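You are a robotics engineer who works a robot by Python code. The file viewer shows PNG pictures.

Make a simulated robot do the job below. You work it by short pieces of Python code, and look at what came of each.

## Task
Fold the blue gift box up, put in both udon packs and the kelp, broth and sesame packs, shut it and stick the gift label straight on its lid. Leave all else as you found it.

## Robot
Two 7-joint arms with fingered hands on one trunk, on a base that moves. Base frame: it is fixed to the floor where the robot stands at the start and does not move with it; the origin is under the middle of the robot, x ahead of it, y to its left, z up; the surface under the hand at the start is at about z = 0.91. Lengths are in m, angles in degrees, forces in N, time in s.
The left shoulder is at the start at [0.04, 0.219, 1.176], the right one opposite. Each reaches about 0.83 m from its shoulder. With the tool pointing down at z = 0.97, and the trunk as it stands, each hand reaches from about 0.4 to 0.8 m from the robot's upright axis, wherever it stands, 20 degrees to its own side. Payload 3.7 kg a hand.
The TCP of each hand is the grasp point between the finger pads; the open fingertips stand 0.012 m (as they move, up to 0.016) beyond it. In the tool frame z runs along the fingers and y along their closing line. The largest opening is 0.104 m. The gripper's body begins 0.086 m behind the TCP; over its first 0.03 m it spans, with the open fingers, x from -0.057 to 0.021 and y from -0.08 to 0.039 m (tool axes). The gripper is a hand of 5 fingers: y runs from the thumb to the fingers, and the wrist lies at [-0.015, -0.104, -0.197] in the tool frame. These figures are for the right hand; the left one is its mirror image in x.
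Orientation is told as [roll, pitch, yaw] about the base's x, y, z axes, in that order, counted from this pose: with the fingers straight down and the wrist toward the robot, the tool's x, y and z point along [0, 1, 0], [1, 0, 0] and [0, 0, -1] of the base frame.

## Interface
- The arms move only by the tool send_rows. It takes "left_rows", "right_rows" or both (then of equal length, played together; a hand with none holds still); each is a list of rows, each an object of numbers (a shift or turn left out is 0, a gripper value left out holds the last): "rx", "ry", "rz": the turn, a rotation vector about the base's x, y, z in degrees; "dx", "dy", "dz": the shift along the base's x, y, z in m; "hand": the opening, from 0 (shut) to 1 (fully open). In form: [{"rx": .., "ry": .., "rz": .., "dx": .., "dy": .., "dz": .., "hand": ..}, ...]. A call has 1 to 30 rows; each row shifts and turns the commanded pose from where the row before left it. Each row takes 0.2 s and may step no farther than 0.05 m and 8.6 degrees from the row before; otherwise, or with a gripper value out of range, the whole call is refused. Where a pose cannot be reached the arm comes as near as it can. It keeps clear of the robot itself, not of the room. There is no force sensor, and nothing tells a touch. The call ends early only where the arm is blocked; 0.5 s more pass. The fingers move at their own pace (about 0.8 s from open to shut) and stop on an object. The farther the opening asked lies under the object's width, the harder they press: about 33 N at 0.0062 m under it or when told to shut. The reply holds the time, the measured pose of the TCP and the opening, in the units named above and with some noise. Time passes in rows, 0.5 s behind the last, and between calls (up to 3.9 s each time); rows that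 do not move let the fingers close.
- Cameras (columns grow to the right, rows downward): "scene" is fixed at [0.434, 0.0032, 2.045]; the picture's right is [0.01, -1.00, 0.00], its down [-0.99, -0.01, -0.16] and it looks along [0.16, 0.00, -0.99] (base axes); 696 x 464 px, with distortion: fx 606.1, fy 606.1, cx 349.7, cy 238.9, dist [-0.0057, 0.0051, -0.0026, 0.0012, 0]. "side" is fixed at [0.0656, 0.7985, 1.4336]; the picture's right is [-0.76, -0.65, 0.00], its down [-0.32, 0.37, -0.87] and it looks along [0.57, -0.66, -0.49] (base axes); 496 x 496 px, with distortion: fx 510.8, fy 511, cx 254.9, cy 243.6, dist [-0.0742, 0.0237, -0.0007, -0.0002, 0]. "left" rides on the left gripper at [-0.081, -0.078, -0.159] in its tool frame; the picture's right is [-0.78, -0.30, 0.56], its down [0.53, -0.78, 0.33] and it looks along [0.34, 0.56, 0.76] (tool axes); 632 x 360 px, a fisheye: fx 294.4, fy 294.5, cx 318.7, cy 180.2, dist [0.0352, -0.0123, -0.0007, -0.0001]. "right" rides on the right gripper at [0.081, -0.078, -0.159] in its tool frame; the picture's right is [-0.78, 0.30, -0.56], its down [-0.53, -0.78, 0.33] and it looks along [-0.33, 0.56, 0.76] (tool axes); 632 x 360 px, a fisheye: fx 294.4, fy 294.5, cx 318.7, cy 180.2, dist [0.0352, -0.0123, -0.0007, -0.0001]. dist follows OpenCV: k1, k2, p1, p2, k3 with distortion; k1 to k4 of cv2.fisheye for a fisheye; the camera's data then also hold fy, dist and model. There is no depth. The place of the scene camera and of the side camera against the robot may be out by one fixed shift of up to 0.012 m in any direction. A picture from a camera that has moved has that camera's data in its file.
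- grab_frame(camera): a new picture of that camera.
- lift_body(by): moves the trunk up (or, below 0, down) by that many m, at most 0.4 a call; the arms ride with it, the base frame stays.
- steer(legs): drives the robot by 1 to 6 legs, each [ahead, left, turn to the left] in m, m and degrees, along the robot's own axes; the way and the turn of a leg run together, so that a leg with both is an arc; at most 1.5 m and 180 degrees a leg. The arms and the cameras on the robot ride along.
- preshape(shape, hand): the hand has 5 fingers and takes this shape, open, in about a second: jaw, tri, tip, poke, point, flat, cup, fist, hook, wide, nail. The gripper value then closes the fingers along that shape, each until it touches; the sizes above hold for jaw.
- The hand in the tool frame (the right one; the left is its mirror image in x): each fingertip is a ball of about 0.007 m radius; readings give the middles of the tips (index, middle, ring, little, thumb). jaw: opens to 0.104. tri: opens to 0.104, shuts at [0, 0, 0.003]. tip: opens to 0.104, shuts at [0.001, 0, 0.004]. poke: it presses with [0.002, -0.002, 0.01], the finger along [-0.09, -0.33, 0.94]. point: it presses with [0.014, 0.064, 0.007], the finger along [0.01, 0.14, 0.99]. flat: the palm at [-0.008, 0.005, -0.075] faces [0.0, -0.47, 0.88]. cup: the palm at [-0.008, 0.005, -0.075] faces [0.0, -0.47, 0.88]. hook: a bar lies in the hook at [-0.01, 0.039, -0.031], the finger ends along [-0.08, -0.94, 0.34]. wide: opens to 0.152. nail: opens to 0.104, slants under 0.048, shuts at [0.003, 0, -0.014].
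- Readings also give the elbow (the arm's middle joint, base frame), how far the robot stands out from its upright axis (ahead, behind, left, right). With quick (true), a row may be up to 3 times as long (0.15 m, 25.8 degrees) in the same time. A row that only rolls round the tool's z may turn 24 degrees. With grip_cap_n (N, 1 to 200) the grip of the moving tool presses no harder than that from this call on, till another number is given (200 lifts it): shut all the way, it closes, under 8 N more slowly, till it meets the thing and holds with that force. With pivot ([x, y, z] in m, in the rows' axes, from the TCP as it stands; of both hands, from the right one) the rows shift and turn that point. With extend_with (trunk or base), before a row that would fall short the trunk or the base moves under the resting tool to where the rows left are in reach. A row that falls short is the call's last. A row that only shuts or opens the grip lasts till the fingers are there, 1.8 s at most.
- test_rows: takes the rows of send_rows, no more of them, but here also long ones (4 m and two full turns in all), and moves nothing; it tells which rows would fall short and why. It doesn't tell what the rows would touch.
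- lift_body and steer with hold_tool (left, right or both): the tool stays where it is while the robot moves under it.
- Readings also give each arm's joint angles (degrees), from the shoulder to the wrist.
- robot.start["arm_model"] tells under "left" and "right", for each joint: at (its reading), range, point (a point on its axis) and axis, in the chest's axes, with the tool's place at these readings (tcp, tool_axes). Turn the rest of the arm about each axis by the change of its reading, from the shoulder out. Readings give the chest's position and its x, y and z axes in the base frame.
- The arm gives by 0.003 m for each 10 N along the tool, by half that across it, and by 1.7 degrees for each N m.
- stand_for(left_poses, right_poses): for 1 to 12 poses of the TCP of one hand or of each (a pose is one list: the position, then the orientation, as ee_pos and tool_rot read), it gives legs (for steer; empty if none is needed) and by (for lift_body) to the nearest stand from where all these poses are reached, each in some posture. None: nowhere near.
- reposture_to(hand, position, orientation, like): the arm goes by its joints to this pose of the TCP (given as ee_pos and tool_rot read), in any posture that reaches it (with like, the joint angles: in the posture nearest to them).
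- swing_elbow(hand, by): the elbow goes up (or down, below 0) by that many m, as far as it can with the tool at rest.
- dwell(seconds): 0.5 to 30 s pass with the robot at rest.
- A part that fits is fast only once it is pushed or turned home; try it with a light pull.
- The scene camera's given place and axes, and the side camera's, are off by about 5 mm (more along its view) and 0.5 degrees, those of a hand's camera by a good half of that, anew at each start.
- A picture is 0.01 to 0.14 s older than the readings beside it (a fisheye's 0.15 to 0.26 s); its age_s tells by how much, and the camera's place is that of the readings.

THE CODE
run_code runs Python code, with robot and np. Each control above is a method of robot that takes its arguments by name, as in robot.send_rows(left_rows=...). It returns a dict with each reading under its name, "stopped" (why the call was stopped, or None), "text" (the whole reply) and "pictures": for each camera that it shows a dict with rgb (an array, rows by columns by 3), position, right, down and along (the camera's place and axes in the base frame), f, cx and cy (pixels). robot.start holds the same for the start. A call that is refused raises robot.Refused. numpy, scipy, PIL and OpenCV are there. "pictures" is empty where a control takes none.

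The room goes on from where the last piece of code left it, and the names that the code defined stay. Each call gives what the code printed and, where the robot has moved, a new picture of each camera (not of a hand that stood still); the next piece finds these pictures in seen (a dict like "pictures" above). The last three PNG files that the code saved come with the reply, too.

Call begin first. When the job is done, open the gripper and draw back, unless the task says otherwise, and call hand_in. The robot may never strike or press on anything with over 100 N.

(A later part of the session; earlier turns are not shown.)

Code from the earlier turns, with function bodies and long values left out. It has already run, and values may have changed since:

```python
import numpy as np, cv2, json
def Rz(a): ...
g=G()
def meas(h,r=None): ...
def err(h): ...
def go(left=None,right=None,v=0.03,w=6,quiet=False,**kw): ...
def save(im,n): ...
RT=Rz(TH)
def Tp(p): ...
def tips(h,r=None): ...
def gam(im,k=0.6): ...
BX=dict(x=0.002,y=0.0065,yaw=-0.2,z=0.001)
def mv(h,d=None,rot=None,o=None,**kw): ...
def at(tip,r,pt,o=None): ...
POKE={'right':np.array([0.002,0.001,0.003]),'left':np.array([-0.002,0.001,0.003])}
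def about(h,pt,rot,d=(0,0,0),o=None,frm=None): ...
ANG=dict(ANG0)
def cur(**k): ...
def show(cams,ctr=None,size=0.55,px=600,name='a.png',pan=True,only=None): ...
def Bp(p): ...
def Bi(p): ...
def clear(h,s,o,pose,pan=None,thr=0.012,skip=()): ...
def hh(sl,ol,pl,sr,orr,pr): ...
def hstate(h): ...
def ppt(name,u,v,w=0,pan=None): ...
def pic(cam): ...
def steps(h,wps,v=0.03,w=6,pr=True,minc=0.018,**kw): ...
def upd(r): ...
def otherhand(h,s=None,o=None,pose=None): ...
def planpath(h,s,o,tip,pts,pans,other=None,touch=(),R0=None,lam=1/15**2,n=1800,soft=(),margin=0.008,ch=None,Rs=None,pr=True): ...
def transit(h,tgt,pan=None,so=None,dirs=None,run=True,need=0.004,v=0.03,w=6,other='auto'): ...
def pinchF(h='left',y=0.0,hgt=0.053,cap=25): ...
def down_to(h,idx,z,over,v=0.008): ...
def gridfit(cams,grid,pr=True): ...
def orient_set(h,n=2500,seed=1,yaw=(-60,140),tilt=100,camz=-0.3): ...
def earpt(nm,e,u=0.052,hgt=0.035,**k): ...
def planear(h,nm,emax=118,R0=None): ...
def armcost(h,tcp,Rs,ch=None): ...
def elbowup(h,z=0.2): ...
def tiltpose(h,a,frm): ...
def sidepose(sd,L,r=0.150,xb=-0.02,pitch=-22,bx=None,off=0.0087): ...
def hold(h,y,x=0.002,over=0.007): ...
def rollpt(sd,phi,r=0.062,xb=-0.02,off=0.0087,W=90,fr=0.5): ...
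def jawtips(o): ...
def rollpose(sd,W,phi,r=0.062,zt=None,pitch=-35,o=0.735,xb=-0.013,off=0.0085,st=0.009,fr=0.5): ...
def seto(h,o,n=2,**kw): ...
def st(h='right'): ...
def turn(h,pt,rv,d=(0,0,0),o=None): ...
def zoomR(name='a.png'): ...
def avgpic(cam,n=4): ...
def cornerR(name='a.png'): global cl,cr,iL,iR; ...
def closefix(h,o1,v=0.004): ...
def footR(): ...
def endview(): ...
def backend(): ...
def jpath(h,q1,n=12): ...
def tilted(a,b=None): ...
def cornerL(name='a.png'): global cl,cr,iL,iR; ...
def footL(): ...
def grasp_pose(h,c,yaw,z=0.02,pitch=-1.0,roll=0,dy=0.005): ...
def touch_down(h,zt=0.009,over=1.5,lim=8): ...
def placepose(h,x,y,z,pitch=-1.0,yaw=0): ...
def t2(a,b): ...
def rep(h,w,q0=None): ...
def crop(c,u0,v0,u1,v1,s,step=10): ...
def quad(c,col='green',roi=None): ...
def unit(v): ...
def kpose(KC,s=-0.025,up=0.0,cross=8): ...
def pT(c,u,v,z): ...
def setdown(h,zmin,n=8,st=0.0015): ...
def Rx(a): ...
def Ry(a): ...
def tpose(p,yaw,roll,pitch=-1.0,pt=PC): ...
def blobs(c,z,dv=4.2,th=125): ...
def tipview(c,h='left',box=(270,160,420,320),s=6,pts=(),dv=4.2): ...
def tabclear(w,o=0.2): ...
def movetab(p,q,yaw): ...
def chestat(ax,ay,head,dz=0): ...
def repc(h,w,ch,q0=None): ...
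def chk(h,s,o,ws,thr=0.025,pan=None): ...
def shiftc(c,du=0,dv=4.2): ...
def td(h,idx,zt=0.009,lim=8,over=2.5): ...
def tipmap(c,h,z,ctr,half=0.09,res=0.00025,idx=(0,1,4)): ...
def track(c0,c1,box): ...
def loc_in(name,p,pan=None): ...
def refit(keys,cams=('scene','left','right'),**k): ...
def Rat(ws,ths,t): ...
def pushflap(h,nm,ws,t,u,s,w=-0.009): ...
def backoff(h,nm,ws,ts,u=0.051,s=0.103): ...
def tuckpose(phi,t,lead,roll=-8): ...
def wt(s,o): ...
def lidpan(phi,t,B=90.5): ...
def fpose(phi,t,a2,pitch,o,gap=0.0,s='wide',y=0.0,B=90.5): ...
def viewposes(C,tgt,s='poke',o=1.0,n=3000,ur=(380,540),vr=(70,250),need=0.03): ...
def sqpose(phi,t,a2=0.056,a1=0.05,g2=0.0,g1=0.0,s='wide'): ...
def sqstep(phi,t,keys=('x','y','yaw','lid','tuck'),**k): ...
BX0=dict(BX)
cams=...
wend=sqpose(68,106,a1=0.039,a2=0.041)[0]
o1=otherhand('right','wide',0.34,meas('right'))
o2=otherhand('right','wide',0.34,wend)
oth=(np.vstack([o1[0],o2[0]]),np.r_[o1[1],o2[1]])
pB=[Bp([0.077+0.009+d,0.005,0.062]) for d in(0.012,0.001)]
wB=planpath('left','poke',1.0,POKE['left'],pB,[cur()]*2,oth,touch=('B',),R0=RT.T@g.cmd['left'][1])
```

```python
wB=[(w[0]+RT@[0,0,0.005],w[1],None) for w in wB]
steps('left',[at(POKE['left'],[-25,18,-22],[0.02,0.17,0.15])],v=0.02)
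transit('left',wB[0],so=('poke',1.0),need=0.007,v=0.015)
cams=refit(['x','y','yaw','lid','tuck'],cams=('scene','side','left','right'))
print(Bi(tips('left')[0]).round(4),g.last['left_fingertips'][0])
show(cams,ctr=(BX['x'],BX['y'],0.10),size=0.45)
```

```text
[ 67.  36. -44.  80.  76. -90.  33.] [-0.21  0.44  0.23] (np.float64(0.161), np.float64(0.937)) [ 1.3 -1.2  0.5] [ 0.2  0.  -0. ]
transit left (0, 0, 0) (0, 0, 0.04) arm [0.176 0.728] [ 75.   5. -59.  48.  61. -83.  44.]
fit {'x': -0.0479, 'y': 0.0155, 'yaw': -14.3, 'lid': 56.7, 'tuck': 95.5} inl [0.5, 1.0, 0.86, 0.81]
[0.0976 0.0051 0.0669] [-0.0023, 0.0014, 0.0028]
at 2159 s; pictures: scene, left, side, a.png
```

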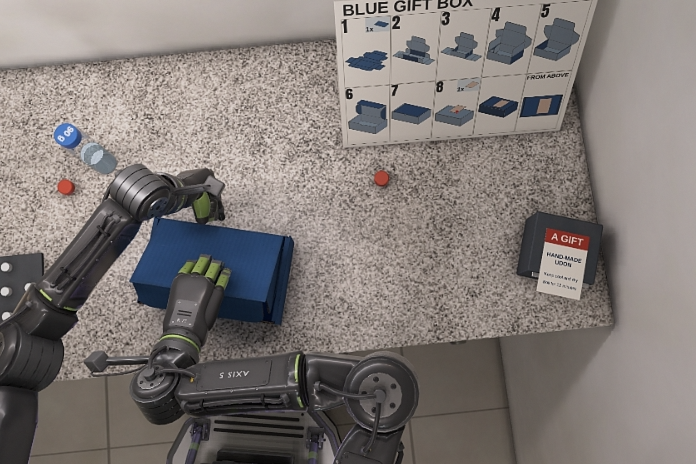

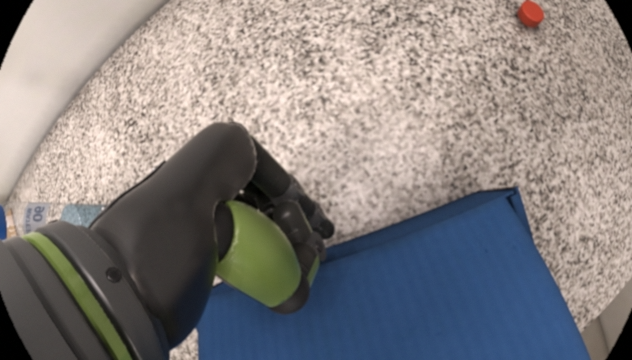

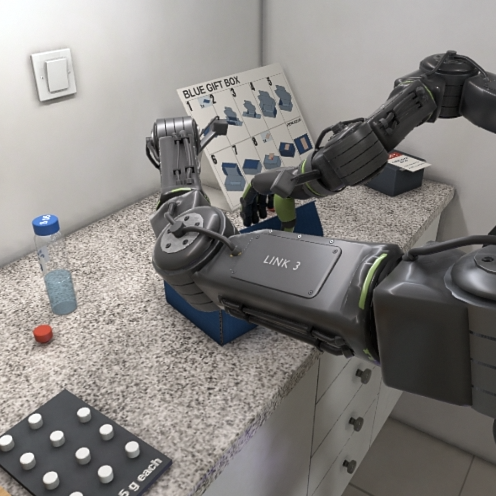

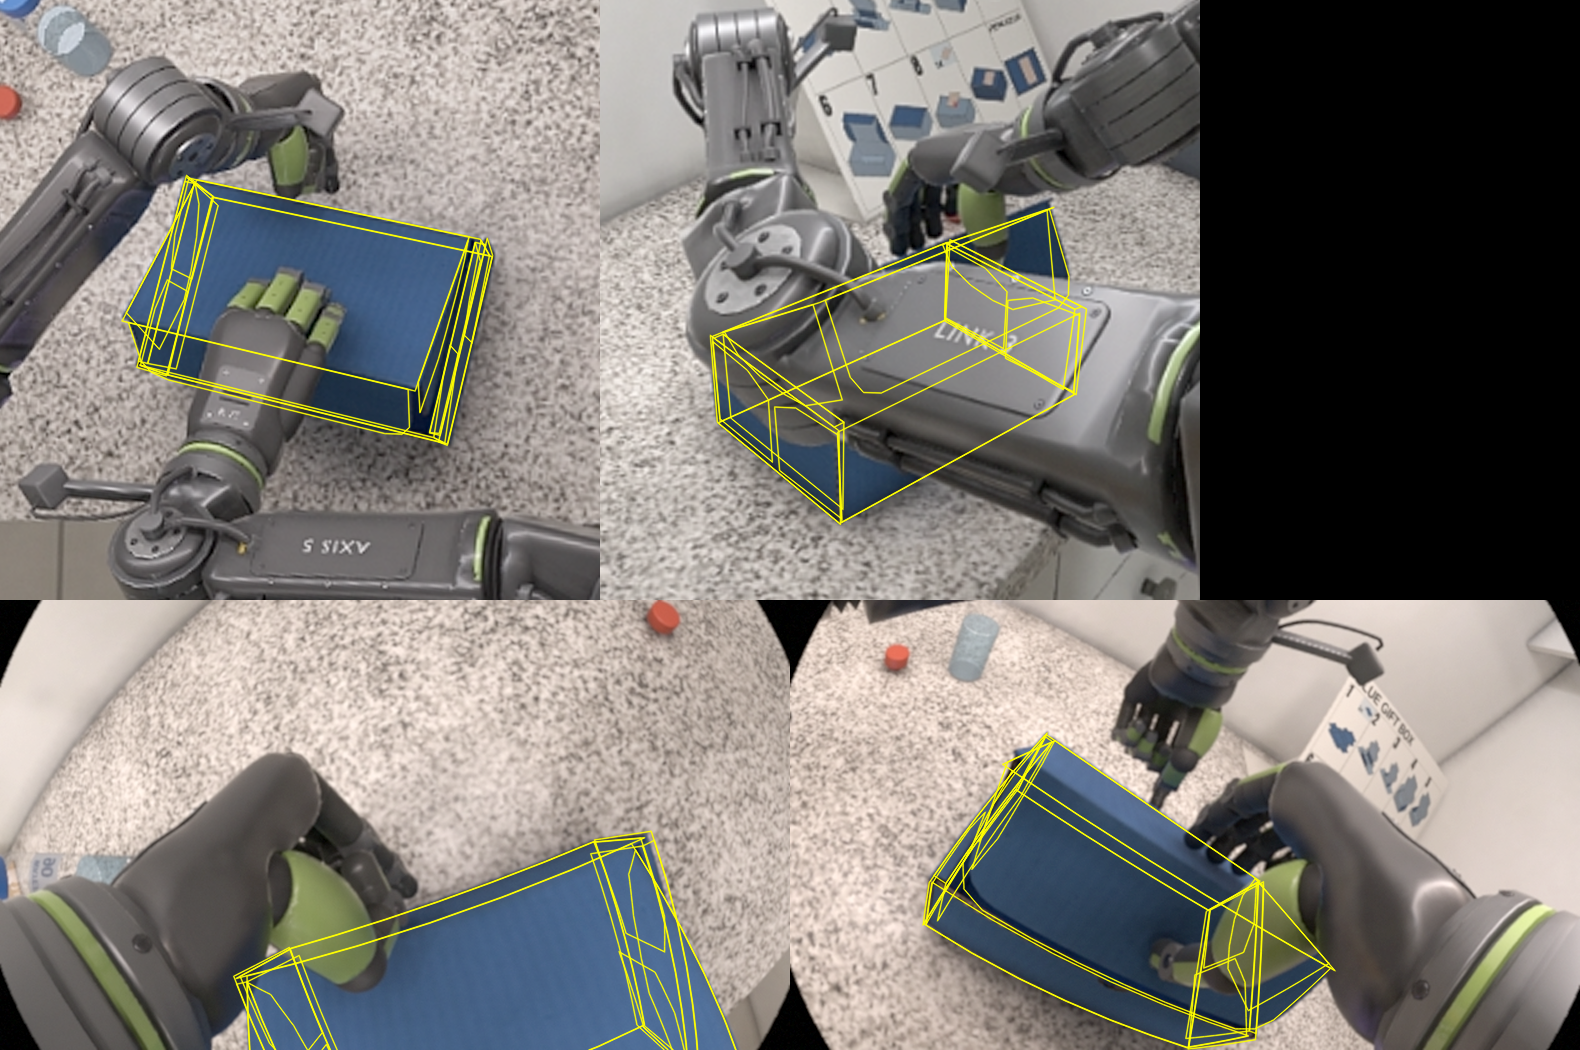

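```python
def mvB(h,d,**k): return mv(h,Rz(BX['yaw'])@np.array(d,float),**k)
mvB('left',[-0.011,0,0],quiet=True,v=0.004);print(Bi(tips('left')[0]).round(4))
def rep3(keys=('x','y','yaw','lid','tuck')):
    cams=refit(list(keys),cams=('scene','left','right'),scales=(5,3,1.5,1.0))
    print('   ',[loc_in('lid',x).round(4) for x in tips('right')[:2]],loc_in('tuck',tips('right')[4]).round(4),'tip',Bi(ppt('tuck',0.0715,0,-0.0015)).round(4),'r',round(float(np.hypot(*(Bi(ppt('tuck',0.0715,0,-0.0015))-Bi(ppt('lid',0,0)))[[0,2]])),4));return cams
ims=[]
for i in range(3):
    mvB('right',[0.004,0,-0.0005],quiet=True,v=0.003);ANG['tuck']+=4;cams=rep3();ims.append(gam(crop(cams[2],90,150,400,360,2.5),0.6))
save(np.vstack([np.hstack(ims[:2]),np.hstack([ims[2],0*ims[2]])]),'b.png');show(cams,ctr=(BX['x'],BX['y'],0.10),size=0.45)
```

```text
[0.0863 0.0052 0.0665]
fit {'x': -0.0465, 'y': 0.014, 'yaw': -13.4, 'lid': 53.8, 'tuck': 91.7} inl [0.45, 0.87, 0.65]
    [array([ 0.1045,  0.0052, -0.0087]), array([ 0.1052, -0.0121, -0.0088])] [ 0.0436 -0.0004 -0.0021] tip [-0.0859 -0.      0.1081] r 0.1647
fit {'x': -0.0462, 'y': 0.0155, 'yaw': -13.8, 'lid': 51.2, 'tuck': 102.6} inl [0.44, 0.95, 0.65]
    [array([ 0.1002,  0.0042, -0.0064]), array([ 0.1007, -0.0131, -0.0066])] [ 0.048  -0.0021 -0.0046] tip [-0.073   0.      0.1081] r 0.152
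fit {'x': -0.0462, 'y': 0.0156, 'yaw': -13.8, 'lid': 50.8, 'tuck': 106.9} inl [0.43, 0.97, 0.74]
    [array([ 0.0991,  0.0033, -0.008 ]), array([ 0.0996, -0.014 , -0.0082])] [ 0.0468 -0.0029 -0.0064] tip [-0.0679  0.      0.107 ] r 0.1468
at 2162 s; pictures: scene, right, left, side, b.png, a.png
```

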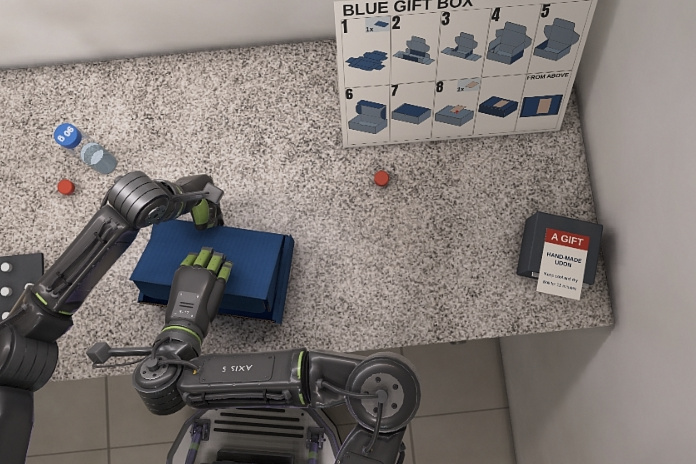

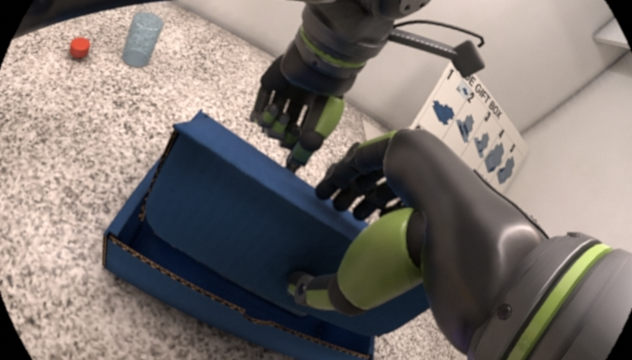

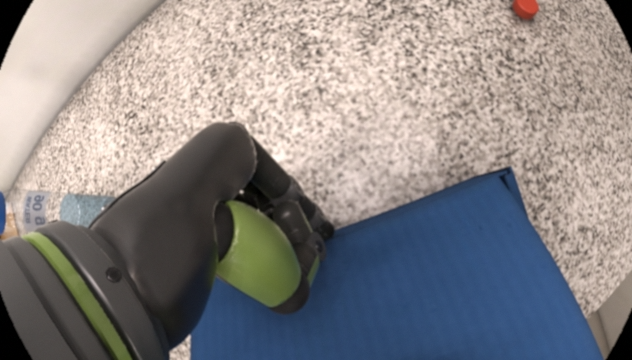

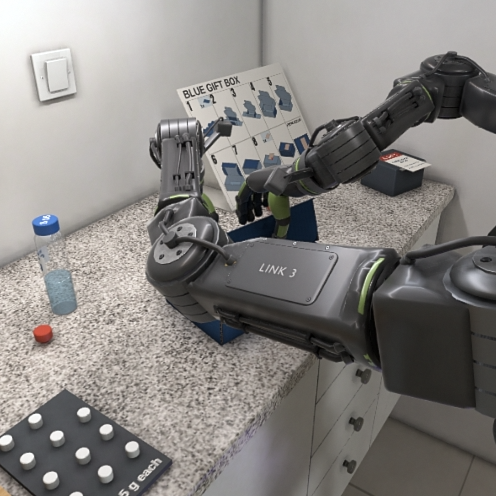

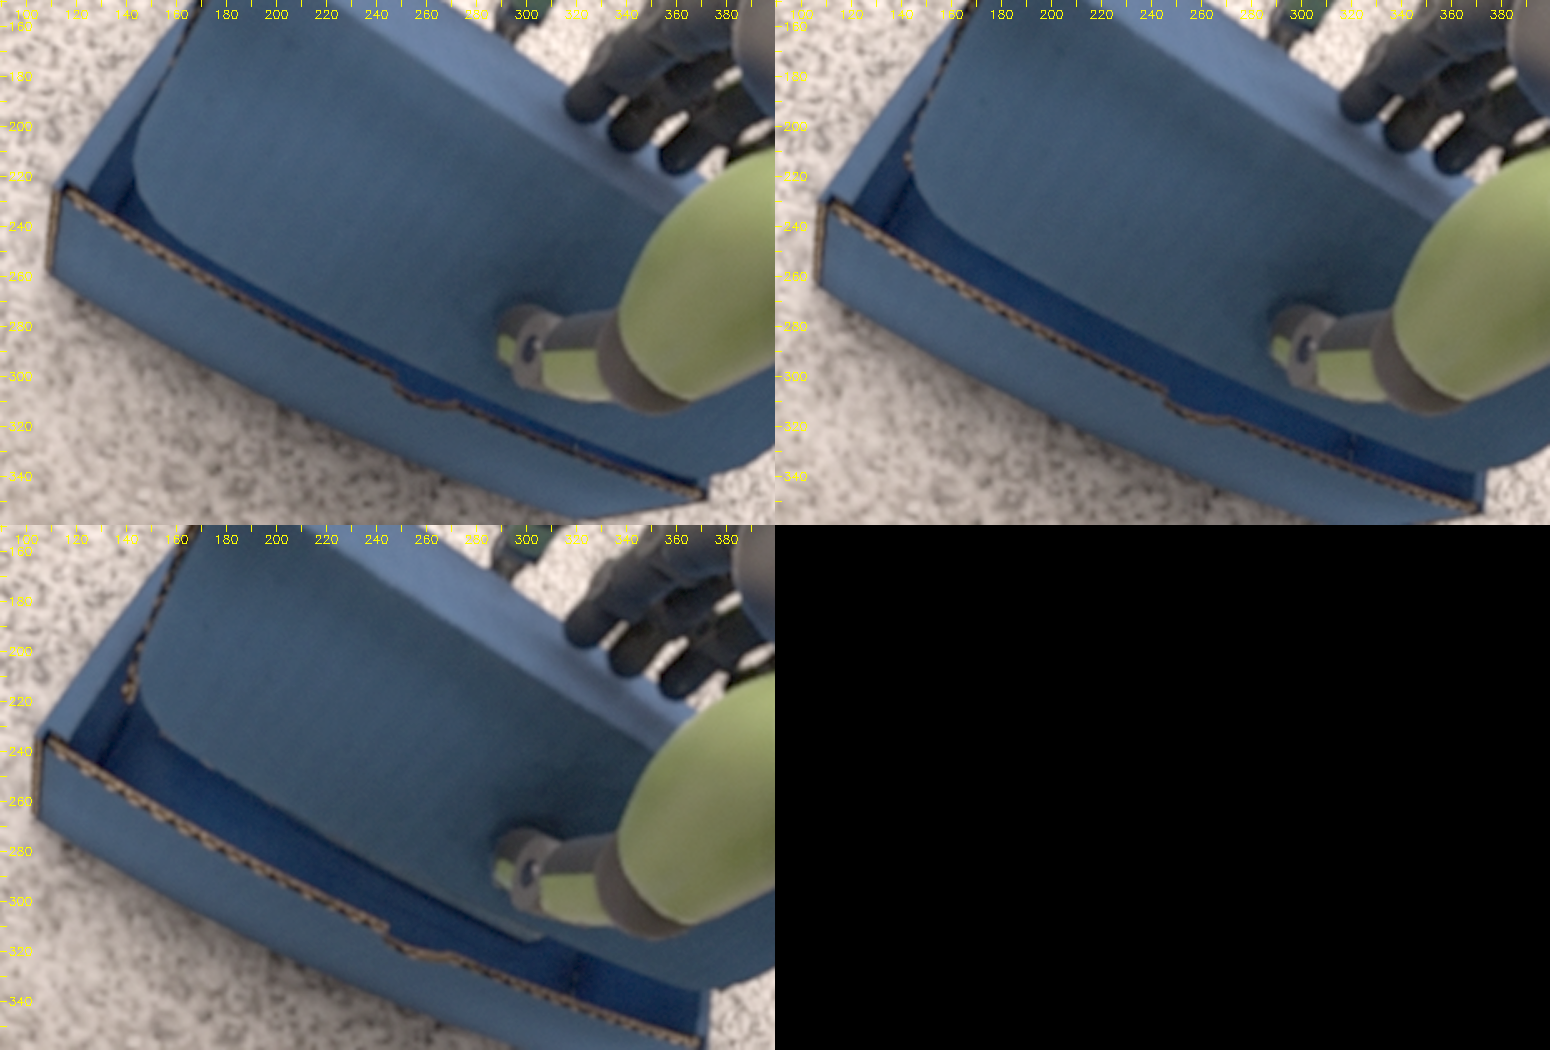

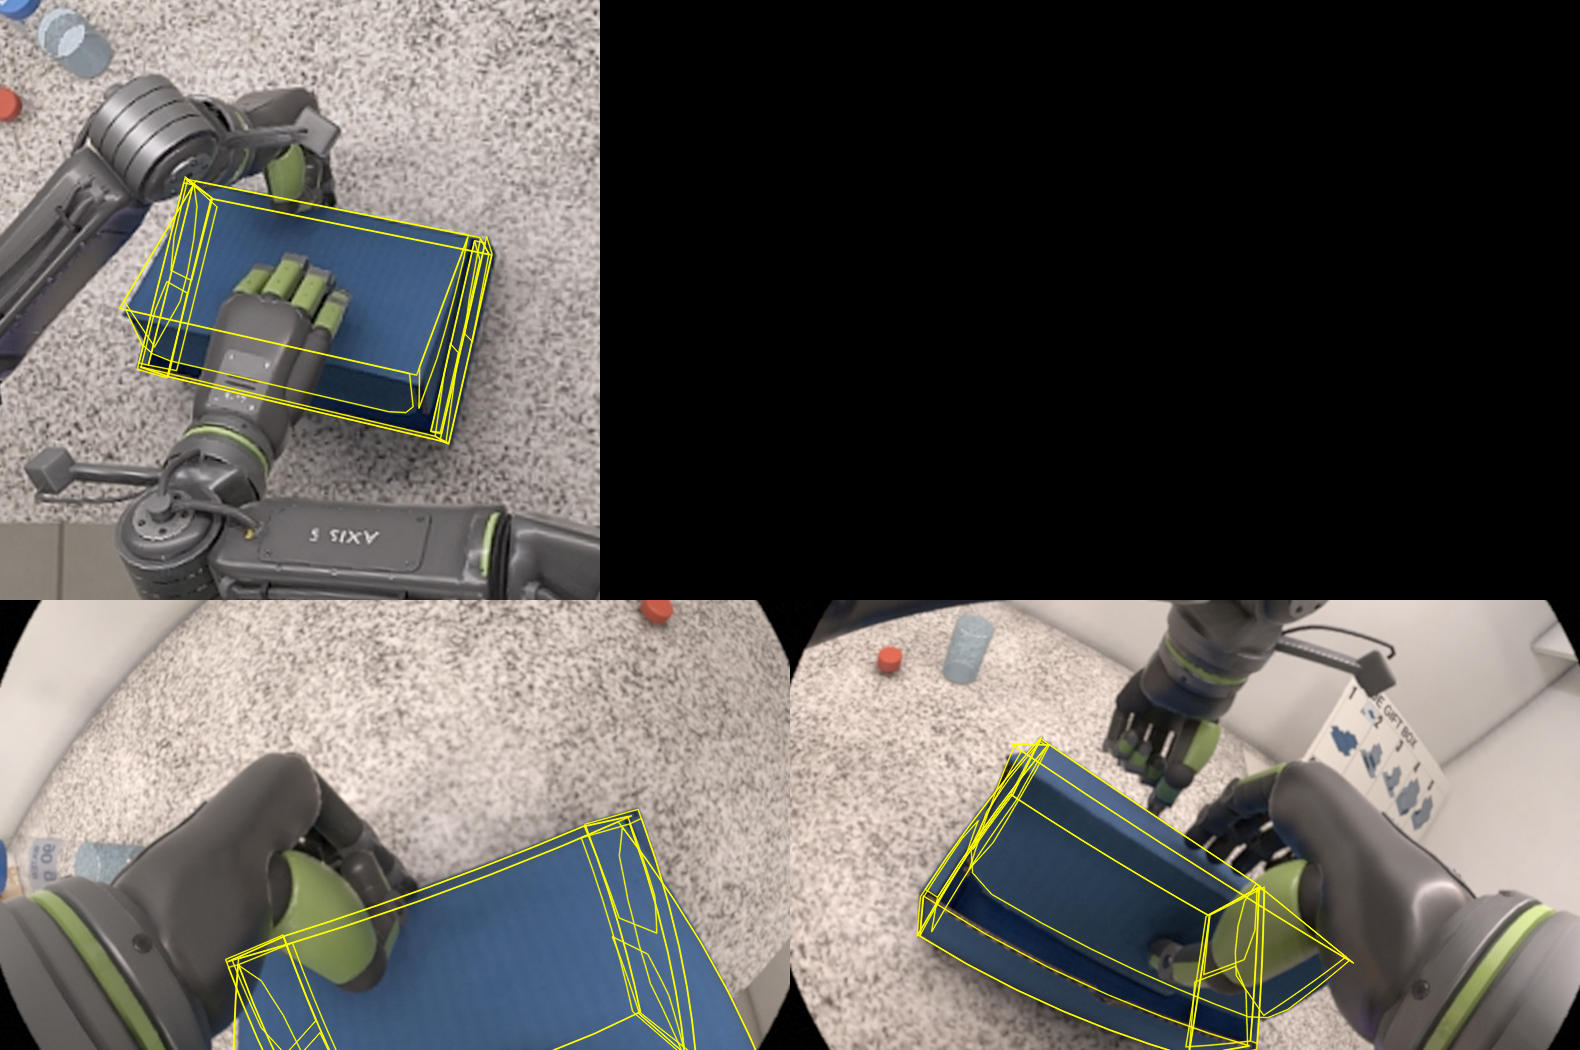

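```python
Hh=ppt('lid',0,0);yB=Rz(BX['yaw'])@[0,1,0]
def turn(d,dx=0): go(right=about('right',Hh,-d*yB,d=Rz(BX['yaw'])@[dx,0,0]),v=0.004,w=2,quiet=True)
ims=[]
for d,dx in[(6,0.001),(5,0)]:
    turn(d,dx);ANG['lid']+=d;cams=rep3();ims.append(gam(crop(cams[2],90,150,400,360,2.5),0.6))
save(np.hstack(ims),'b.png');save(gam(crop(cams[0],110,210,310,340,5),0.6),'c.png')
```

```text
fit {'x': -0.045, 'y': 0.0152, 'yaw': -14.0, 'lid': 56.3, 'tuck': 108.7} inl [0.41, 0.98, 0.79]
    [array([ 0.0971,  0.0039, -0.0086]), array([ 0.0976, -0.0134, -0.0089])] [ 0.0464 -0.0039 -0.0044] tip [-0.0678 -0.      0.0924] r 0.1447
fit {'x': -0.0456, 'y': 0.0149, 'yaw': -13.9, 'lid': 61.5, 'tuck': 107.7} inl [0.41, 0.89, 0.78]
    [array([ 0.0968,  0.0035, -0.0087]), array([ 0.0973, -0.0138, -0.0089])] [ 0.0474 -0.0018 -0.0042] tip [-0.0695  0.      0.0795] r 0.1459
at 2164 s; pictures: scene, right, side, b.png, c.png
```

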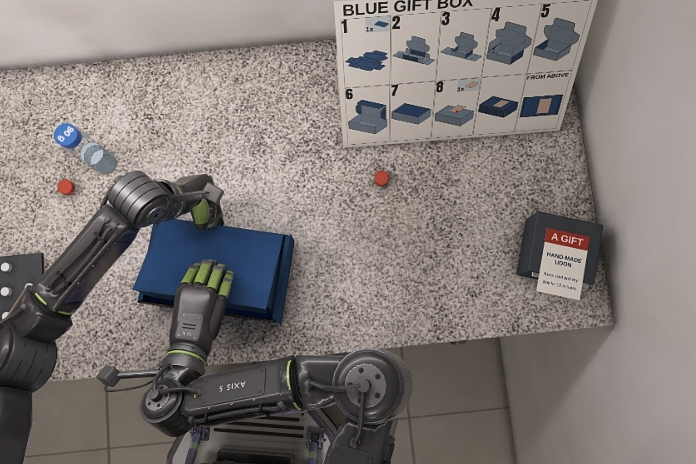

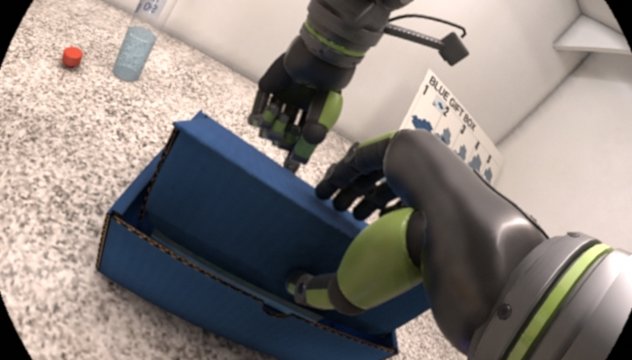

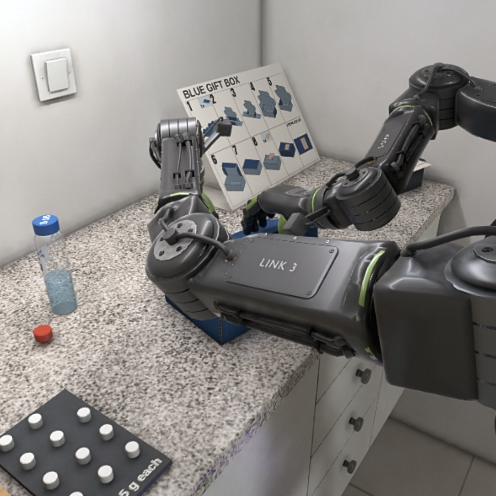

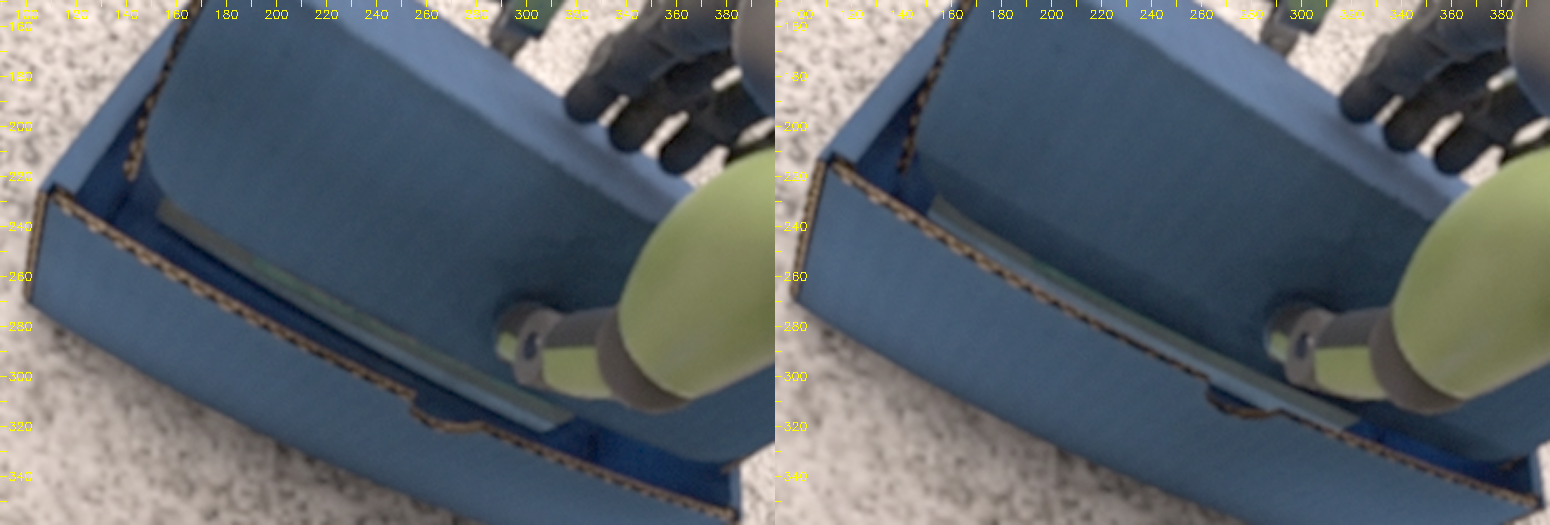

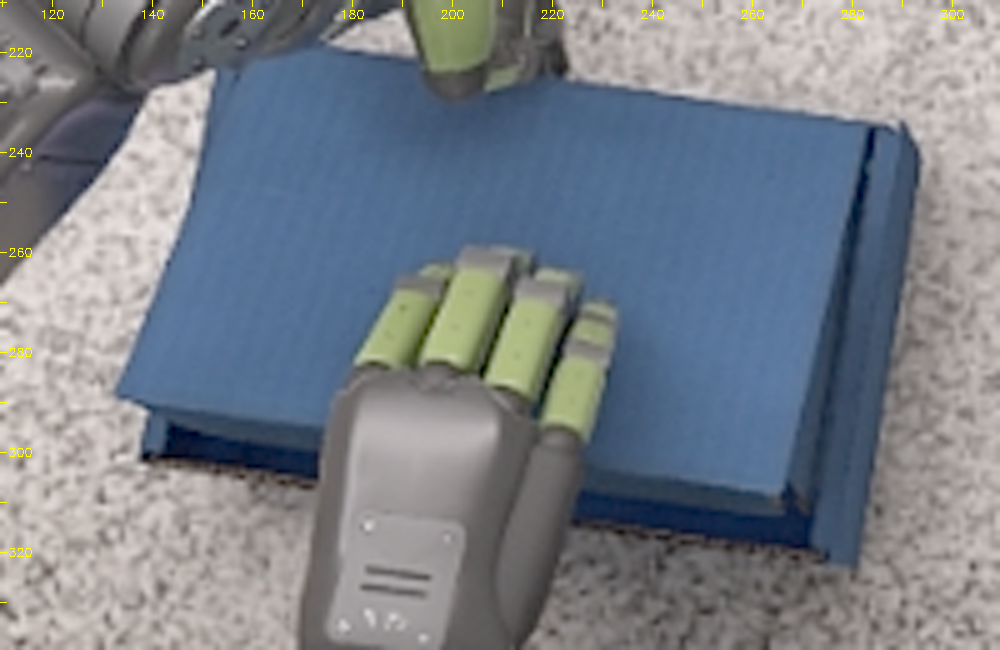

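```python
turn(5,-0.002);ANG['lid']+=5;cams=rep3();ims=[gam(crop(cams[2],70,130,400,360,2.3),0.6)]
p,R=g.cmd['right'];o=g.o['right'] if hasattr(g,'o') else None
print(hstate('right'))
o0=hstate('right')[1];Pf=p+R@wt('wide',o0)[0]
def fhold(Pf,R,o): return (Pf-R@wt('wide',o)[0],R,None)
for o in(o0+0.05,o0+0.12):
    Pf=Pf+RT@[0,0,-0.001]
    seto('right',o,n=1,grip_cap_n=200);go(right=fhold(Pf,R,o),v=0.01,quiet=True)
ANG['tuck']=100;cams=rep3();ims.append(gam(crop(cams[2],70,130,400,360,2.3),0.6))
save(np.hstack(ims),'b.png');save(gam(crop(cams[0],110,210,310,340,5),0.6),'c.png')
```

```text
fit {'x': -0.0457, 'y': 0.015, 'yaw': -13.6, 'lid': 65.5, 'tuck': 105.1} inl [0.42, 0.95, 0.77]
    [array([ 0.0994,  0.0046, -0.006 ]), array([ 0.0999, -0.0127, -0.0061])] [ 0.0493 -0.0014 -0.0043] tip [-0.0724 -0.      0.0698] r 0.149
('wide', 0.3519736842105263)
fit {'x': -0.0472, 'y': 0.015, 'yaw': -13.7, 'lid': 64.8, 'tuck': 98.9} inl [0.45, 0.96, 0.68]
    [array([ 0.0951,  0.0032, -0.0043]), array([ 0.0947, -0.0127, -0.0041])] [ 0.0679 -0.0011 -0.0083] tip [-0.0799  0.      0.0735] r 0.1564
at 2170 s; pictures: scene, right, side, b.png, c.png
```

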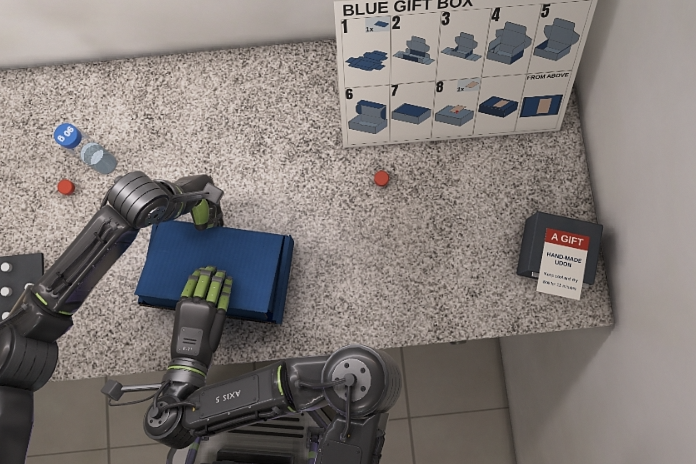

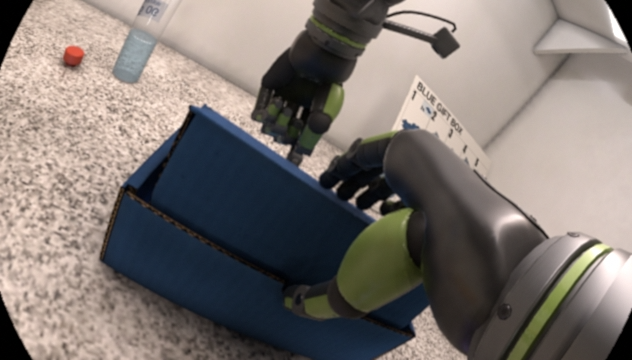

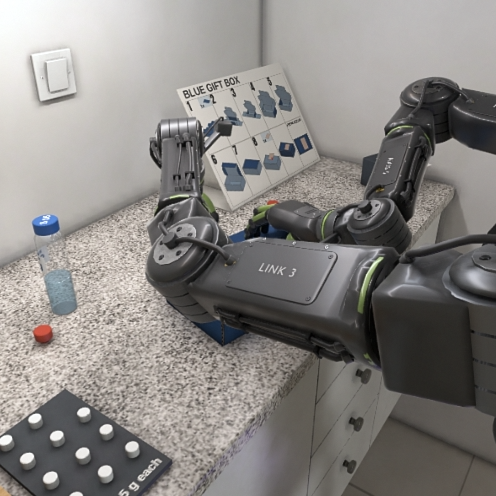

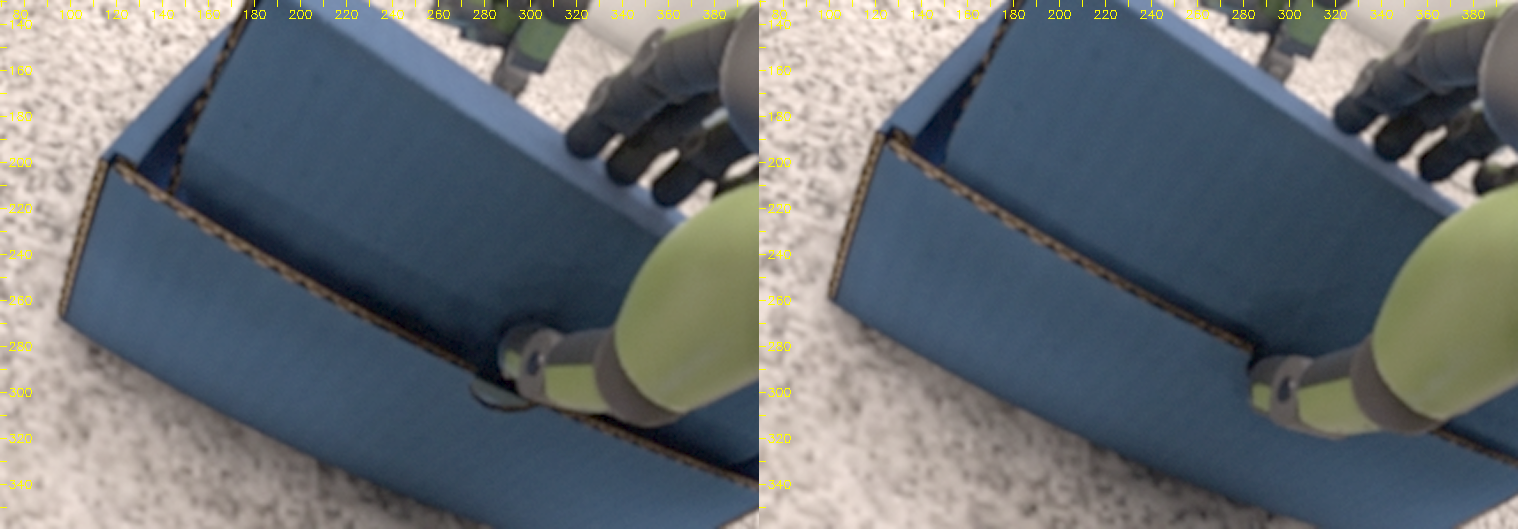

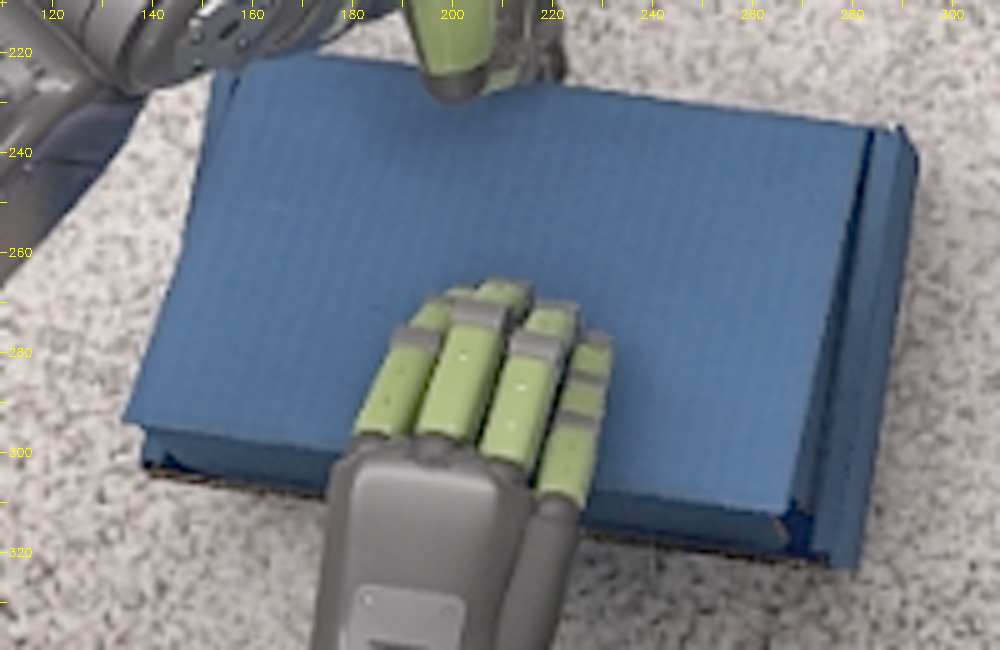

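```python
o=hstate('right')[1];p,R=g.cmd['right'];Pf=p+R@wt('wide',o)[0]
go(right=about('right',Tp(Pf),14*yB,d=[0,0,-0.001]),v=0.006,w=4,quiet=True)
p,R=g.cmd['right'];Pf=p+R@wt('wide',o)[0]
for o in(0.55,0.64):
    seto('right',o,n=1);go(right=fhold(Pf,R,o),v=0.01,quiet=True)
print([Bi(t).round(4) for t in tips('right')[[0,1,4]]])
s_=loc_in('lid',tips('right')[0])[0];print(s_)
def lidpress(phi,pitch,s=None,o=0.64):
    w=fpose(phi,95,0.149-(s or s_),pitch,o)[0];return (w[0],w[1],None)
go(right=[lidpress(72,-15),lidpress(78,-13)],v=0.004,w=3,quiet=True)
ANG.update(lid=78,tuck=96);cams=rep3(('x','y','yaw','lid'));print((err('right')[0]@RT).round(1),[Bi(t).round(4) for t in tips('right')[[0,1,4]]])
save(gam(crop(cams[2],40,60,400,360,2.5),0.6),'b.png');save(gam(crop(cams[0],110,210,310,340,5),0.6),'c.png')
```

```text
[array([-0.009 ,  0.0051,  0.1233]), array([-0.0084, -0.0126,  0.1234]), array([-0.1162,  0.001 ,  0.0919])]
0.0957553018897126
fit {'x': -0.047, 'y': 0.016, 'yaw': -13.7, 'lid': 78.5} inl [0.43, 0.88, 0.7]
    [array([ 0.0931,  0.0034, -0.0125]), array([ 0.0931, -0.0135, -0.0137])] [ 0.027  -0.0005 -0.0498] tip [-0.0776  0.      0.0368] r 0.1598
[ 1.9 -1.7  2.1] [array([-0.0127,  0.0034,  0.1096]), array([-0.0124, -0.0135,  0.1107]), array([-0.1219, -0.0005,  0.0853])]
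at 2175 s; pictures: scene, right, side, b.png, c.png
```

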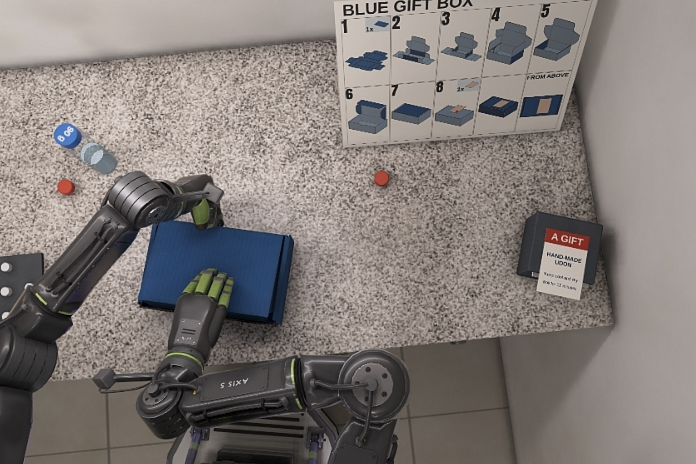

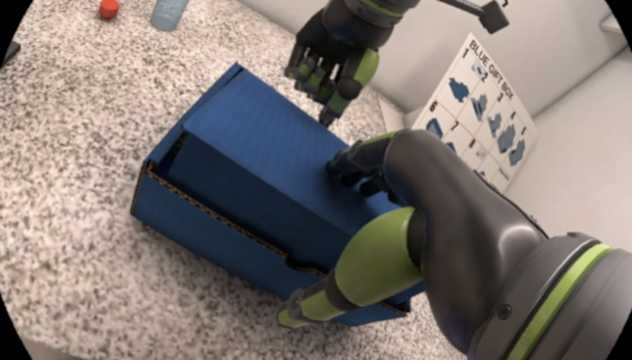

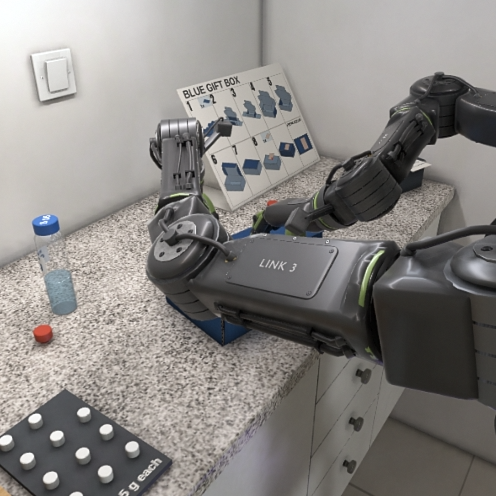

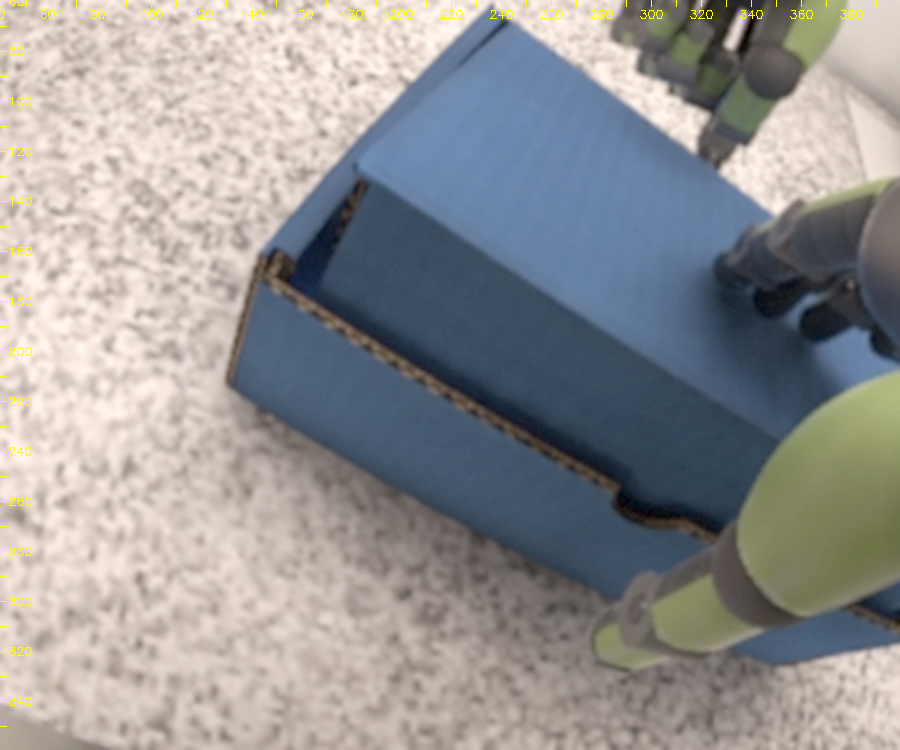

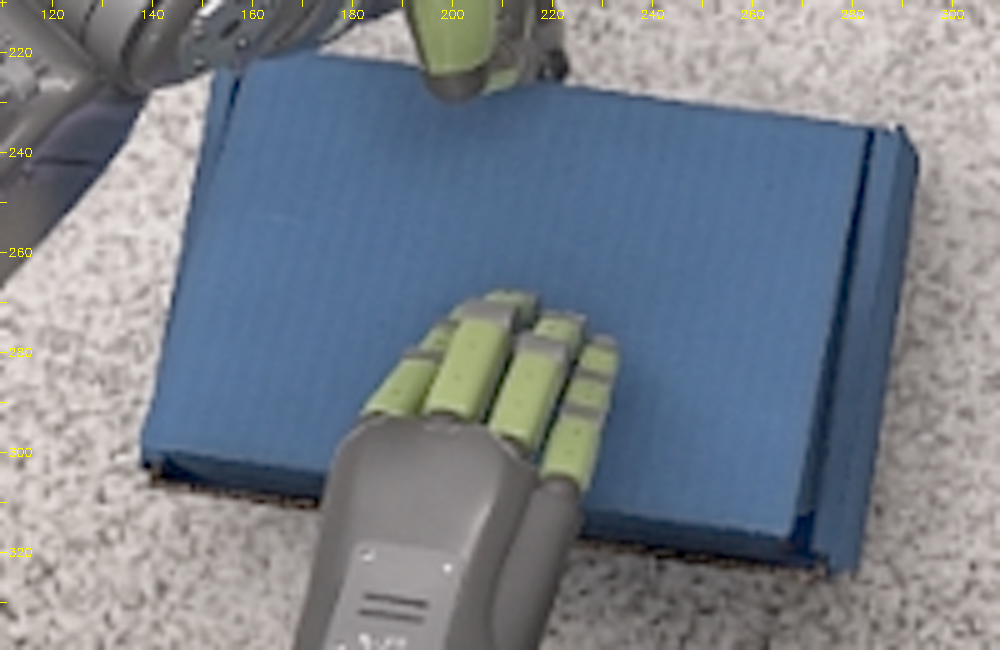

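```python
for phi in(83,87,90,91.5):
    go(right=lidpress(phi,-12),v=0.003,w=3,quiet=True);e=(err('right')[0]@RT)
    print(phi,e.round(1),[Bi(t).round(4) for t in tips('right')[[0,1]]])
    if e[2]>5: break
ANG.update(lid=phi-0.5,tuck=90);cams=rep3(('x','y','yaw','lid','F'))
save(gam(crop(cams[2],40,60,400,360,2.5),0.6),'b.png');save(gam(crop(cams[0],110,210,310,340,5),0.6),'c.png')
```

```text
83 [-0.2 -0.7  1. ] [array([-0.0175,  0.0049,  0.1008]), array([-0.0168, -0.0121,  0.1014])]
87 [ 1.  -1.7  0.9] [array([-0.0174,  0.0043,  0.0942]), array([-0.0166, -0.0127,  0.0948])]
90 [ 1.8 -1.8  1.4] [array([-0.0172,  0.0043,  0.0897]), array([-0.0164, -0.0127,  0.0903])]
91.5 [ 1.6 -1.3  0.6] [array([-0.0177,  0.0048,  0.0864]), array([-0.017 , -0.0122,  0.087 ])]
fit {'x': -0.0469, 'y': 0.016, 'yaw': -13.7, 'lid': 89.6, 'F': 84.7} inl [0.46, 0.97, 0.54]
    [array([ 0.0941,  0.0048, -0.0069]), array([ 0.0934, -0.0122, -0.0075])] [ 0.0157  0.0008 -0.0543] tip [-0.0741  0.      0.0079] r 0.1666
at 2179 s; pictures: scene, right, side, b.png, c.png
```

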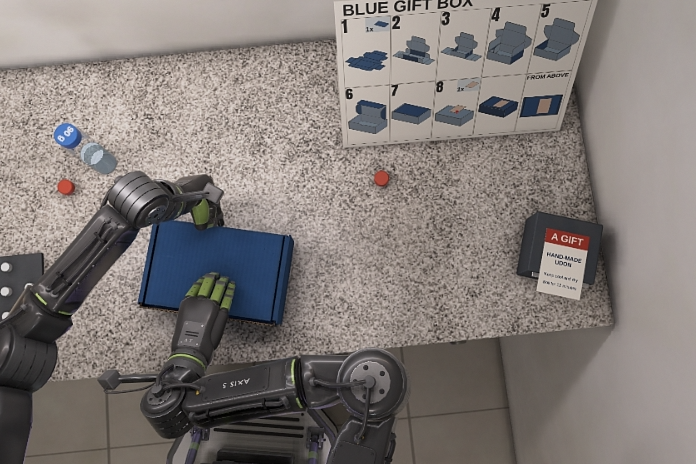

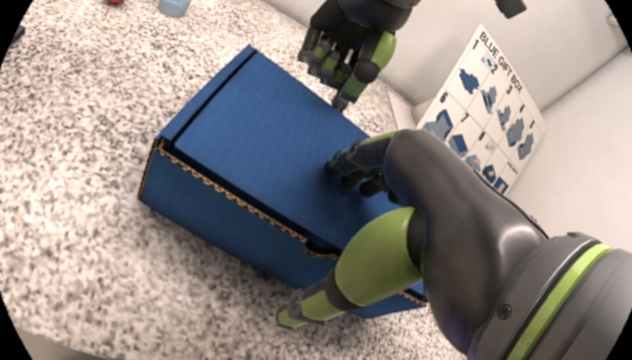

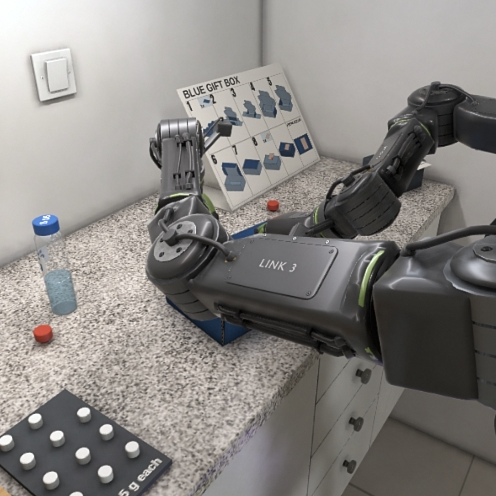

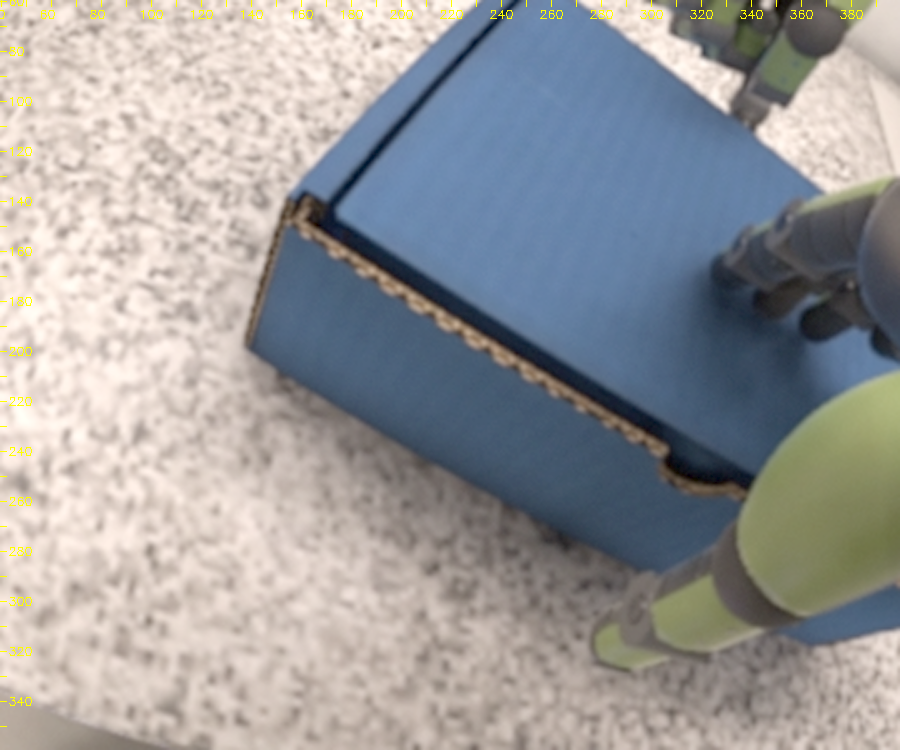

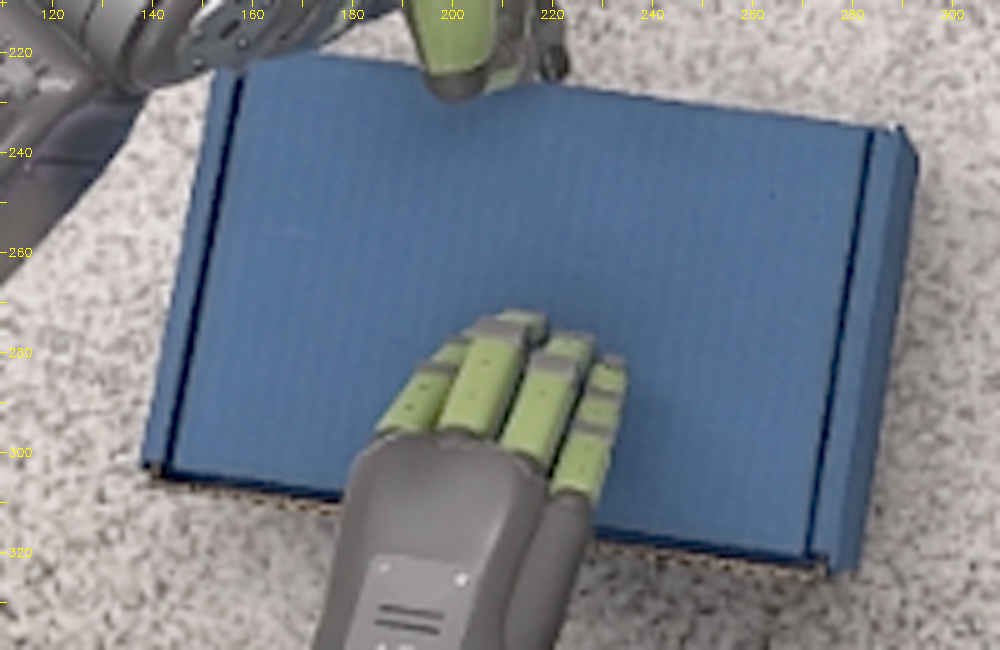

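```python
for i in range(4):
    mv('right',[0,0,-0.0012],quiet=True);e=(err('right')[0]@RT);print(e.round(1),[Bi(t).round(4) for t in tips('right')[[0,1]]])
    if e[2]>2.8: break
upd(robot.dwell(seconds=6))
a=gam(crop(pic('right'),40,60,400,360,2),0.6)
mv('right',[0,0,0.015],quiet=True,v=0.004);upd(robot.dwell(seconds=3))
ANG.update(lid=90);cams=rep3(('x','y','yaw','lid','F'))
save(np.hstack([a,gam(crop(cams[2],40,60,400,360,2),0.6)]),'b.png');print([Bi(t).round(4) for t in tips('right')[[0,1,4]]])
```

```text
[ 1.7 -2.   0.2] [array([-0.0175,  0.0042,  0.0848]), array([-0.0167, -0.0128,  0.0854])]
[ 1.8 -1.8  1.1] [array([-0.0174,  0.0044,  0.0845]), array([-0.0175, -0.0121,  0.085 ])]
[ 1.5 -1.7  2.3] [array([-0.0178,  0.0045,  0.0848]), array([-0.0178, -0.012 ,  0.0853])]
[-0.  -0.9  2.4] [array([-0.0195,  0.0049,  0.0839]), array([-0.0179, -0.0124,  0.0844])]
fit {'x': -0.0471, 'y': 0.0159, 'yaw': -13.7, 'lid': 93.0, 'F': 85.3} inl [0.48, 0.98, 0.77]
    [array([ 0.0938,  0.0054, -0.0221]), array([ 0.0922, -0.0118, -0.0226])] [-0.0063  0.0013 -0.0552] tip [-0.0695 -0.     -0.0011] r 0.1666
[array([-0.0187,  0.0054,  0.0959]), array([-0.0171, -0.0118,  0.0965]), array([-0.1279,  0.0013,  0.0733])]
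at 2191 s; pictures: scene, right, side, b.png
```

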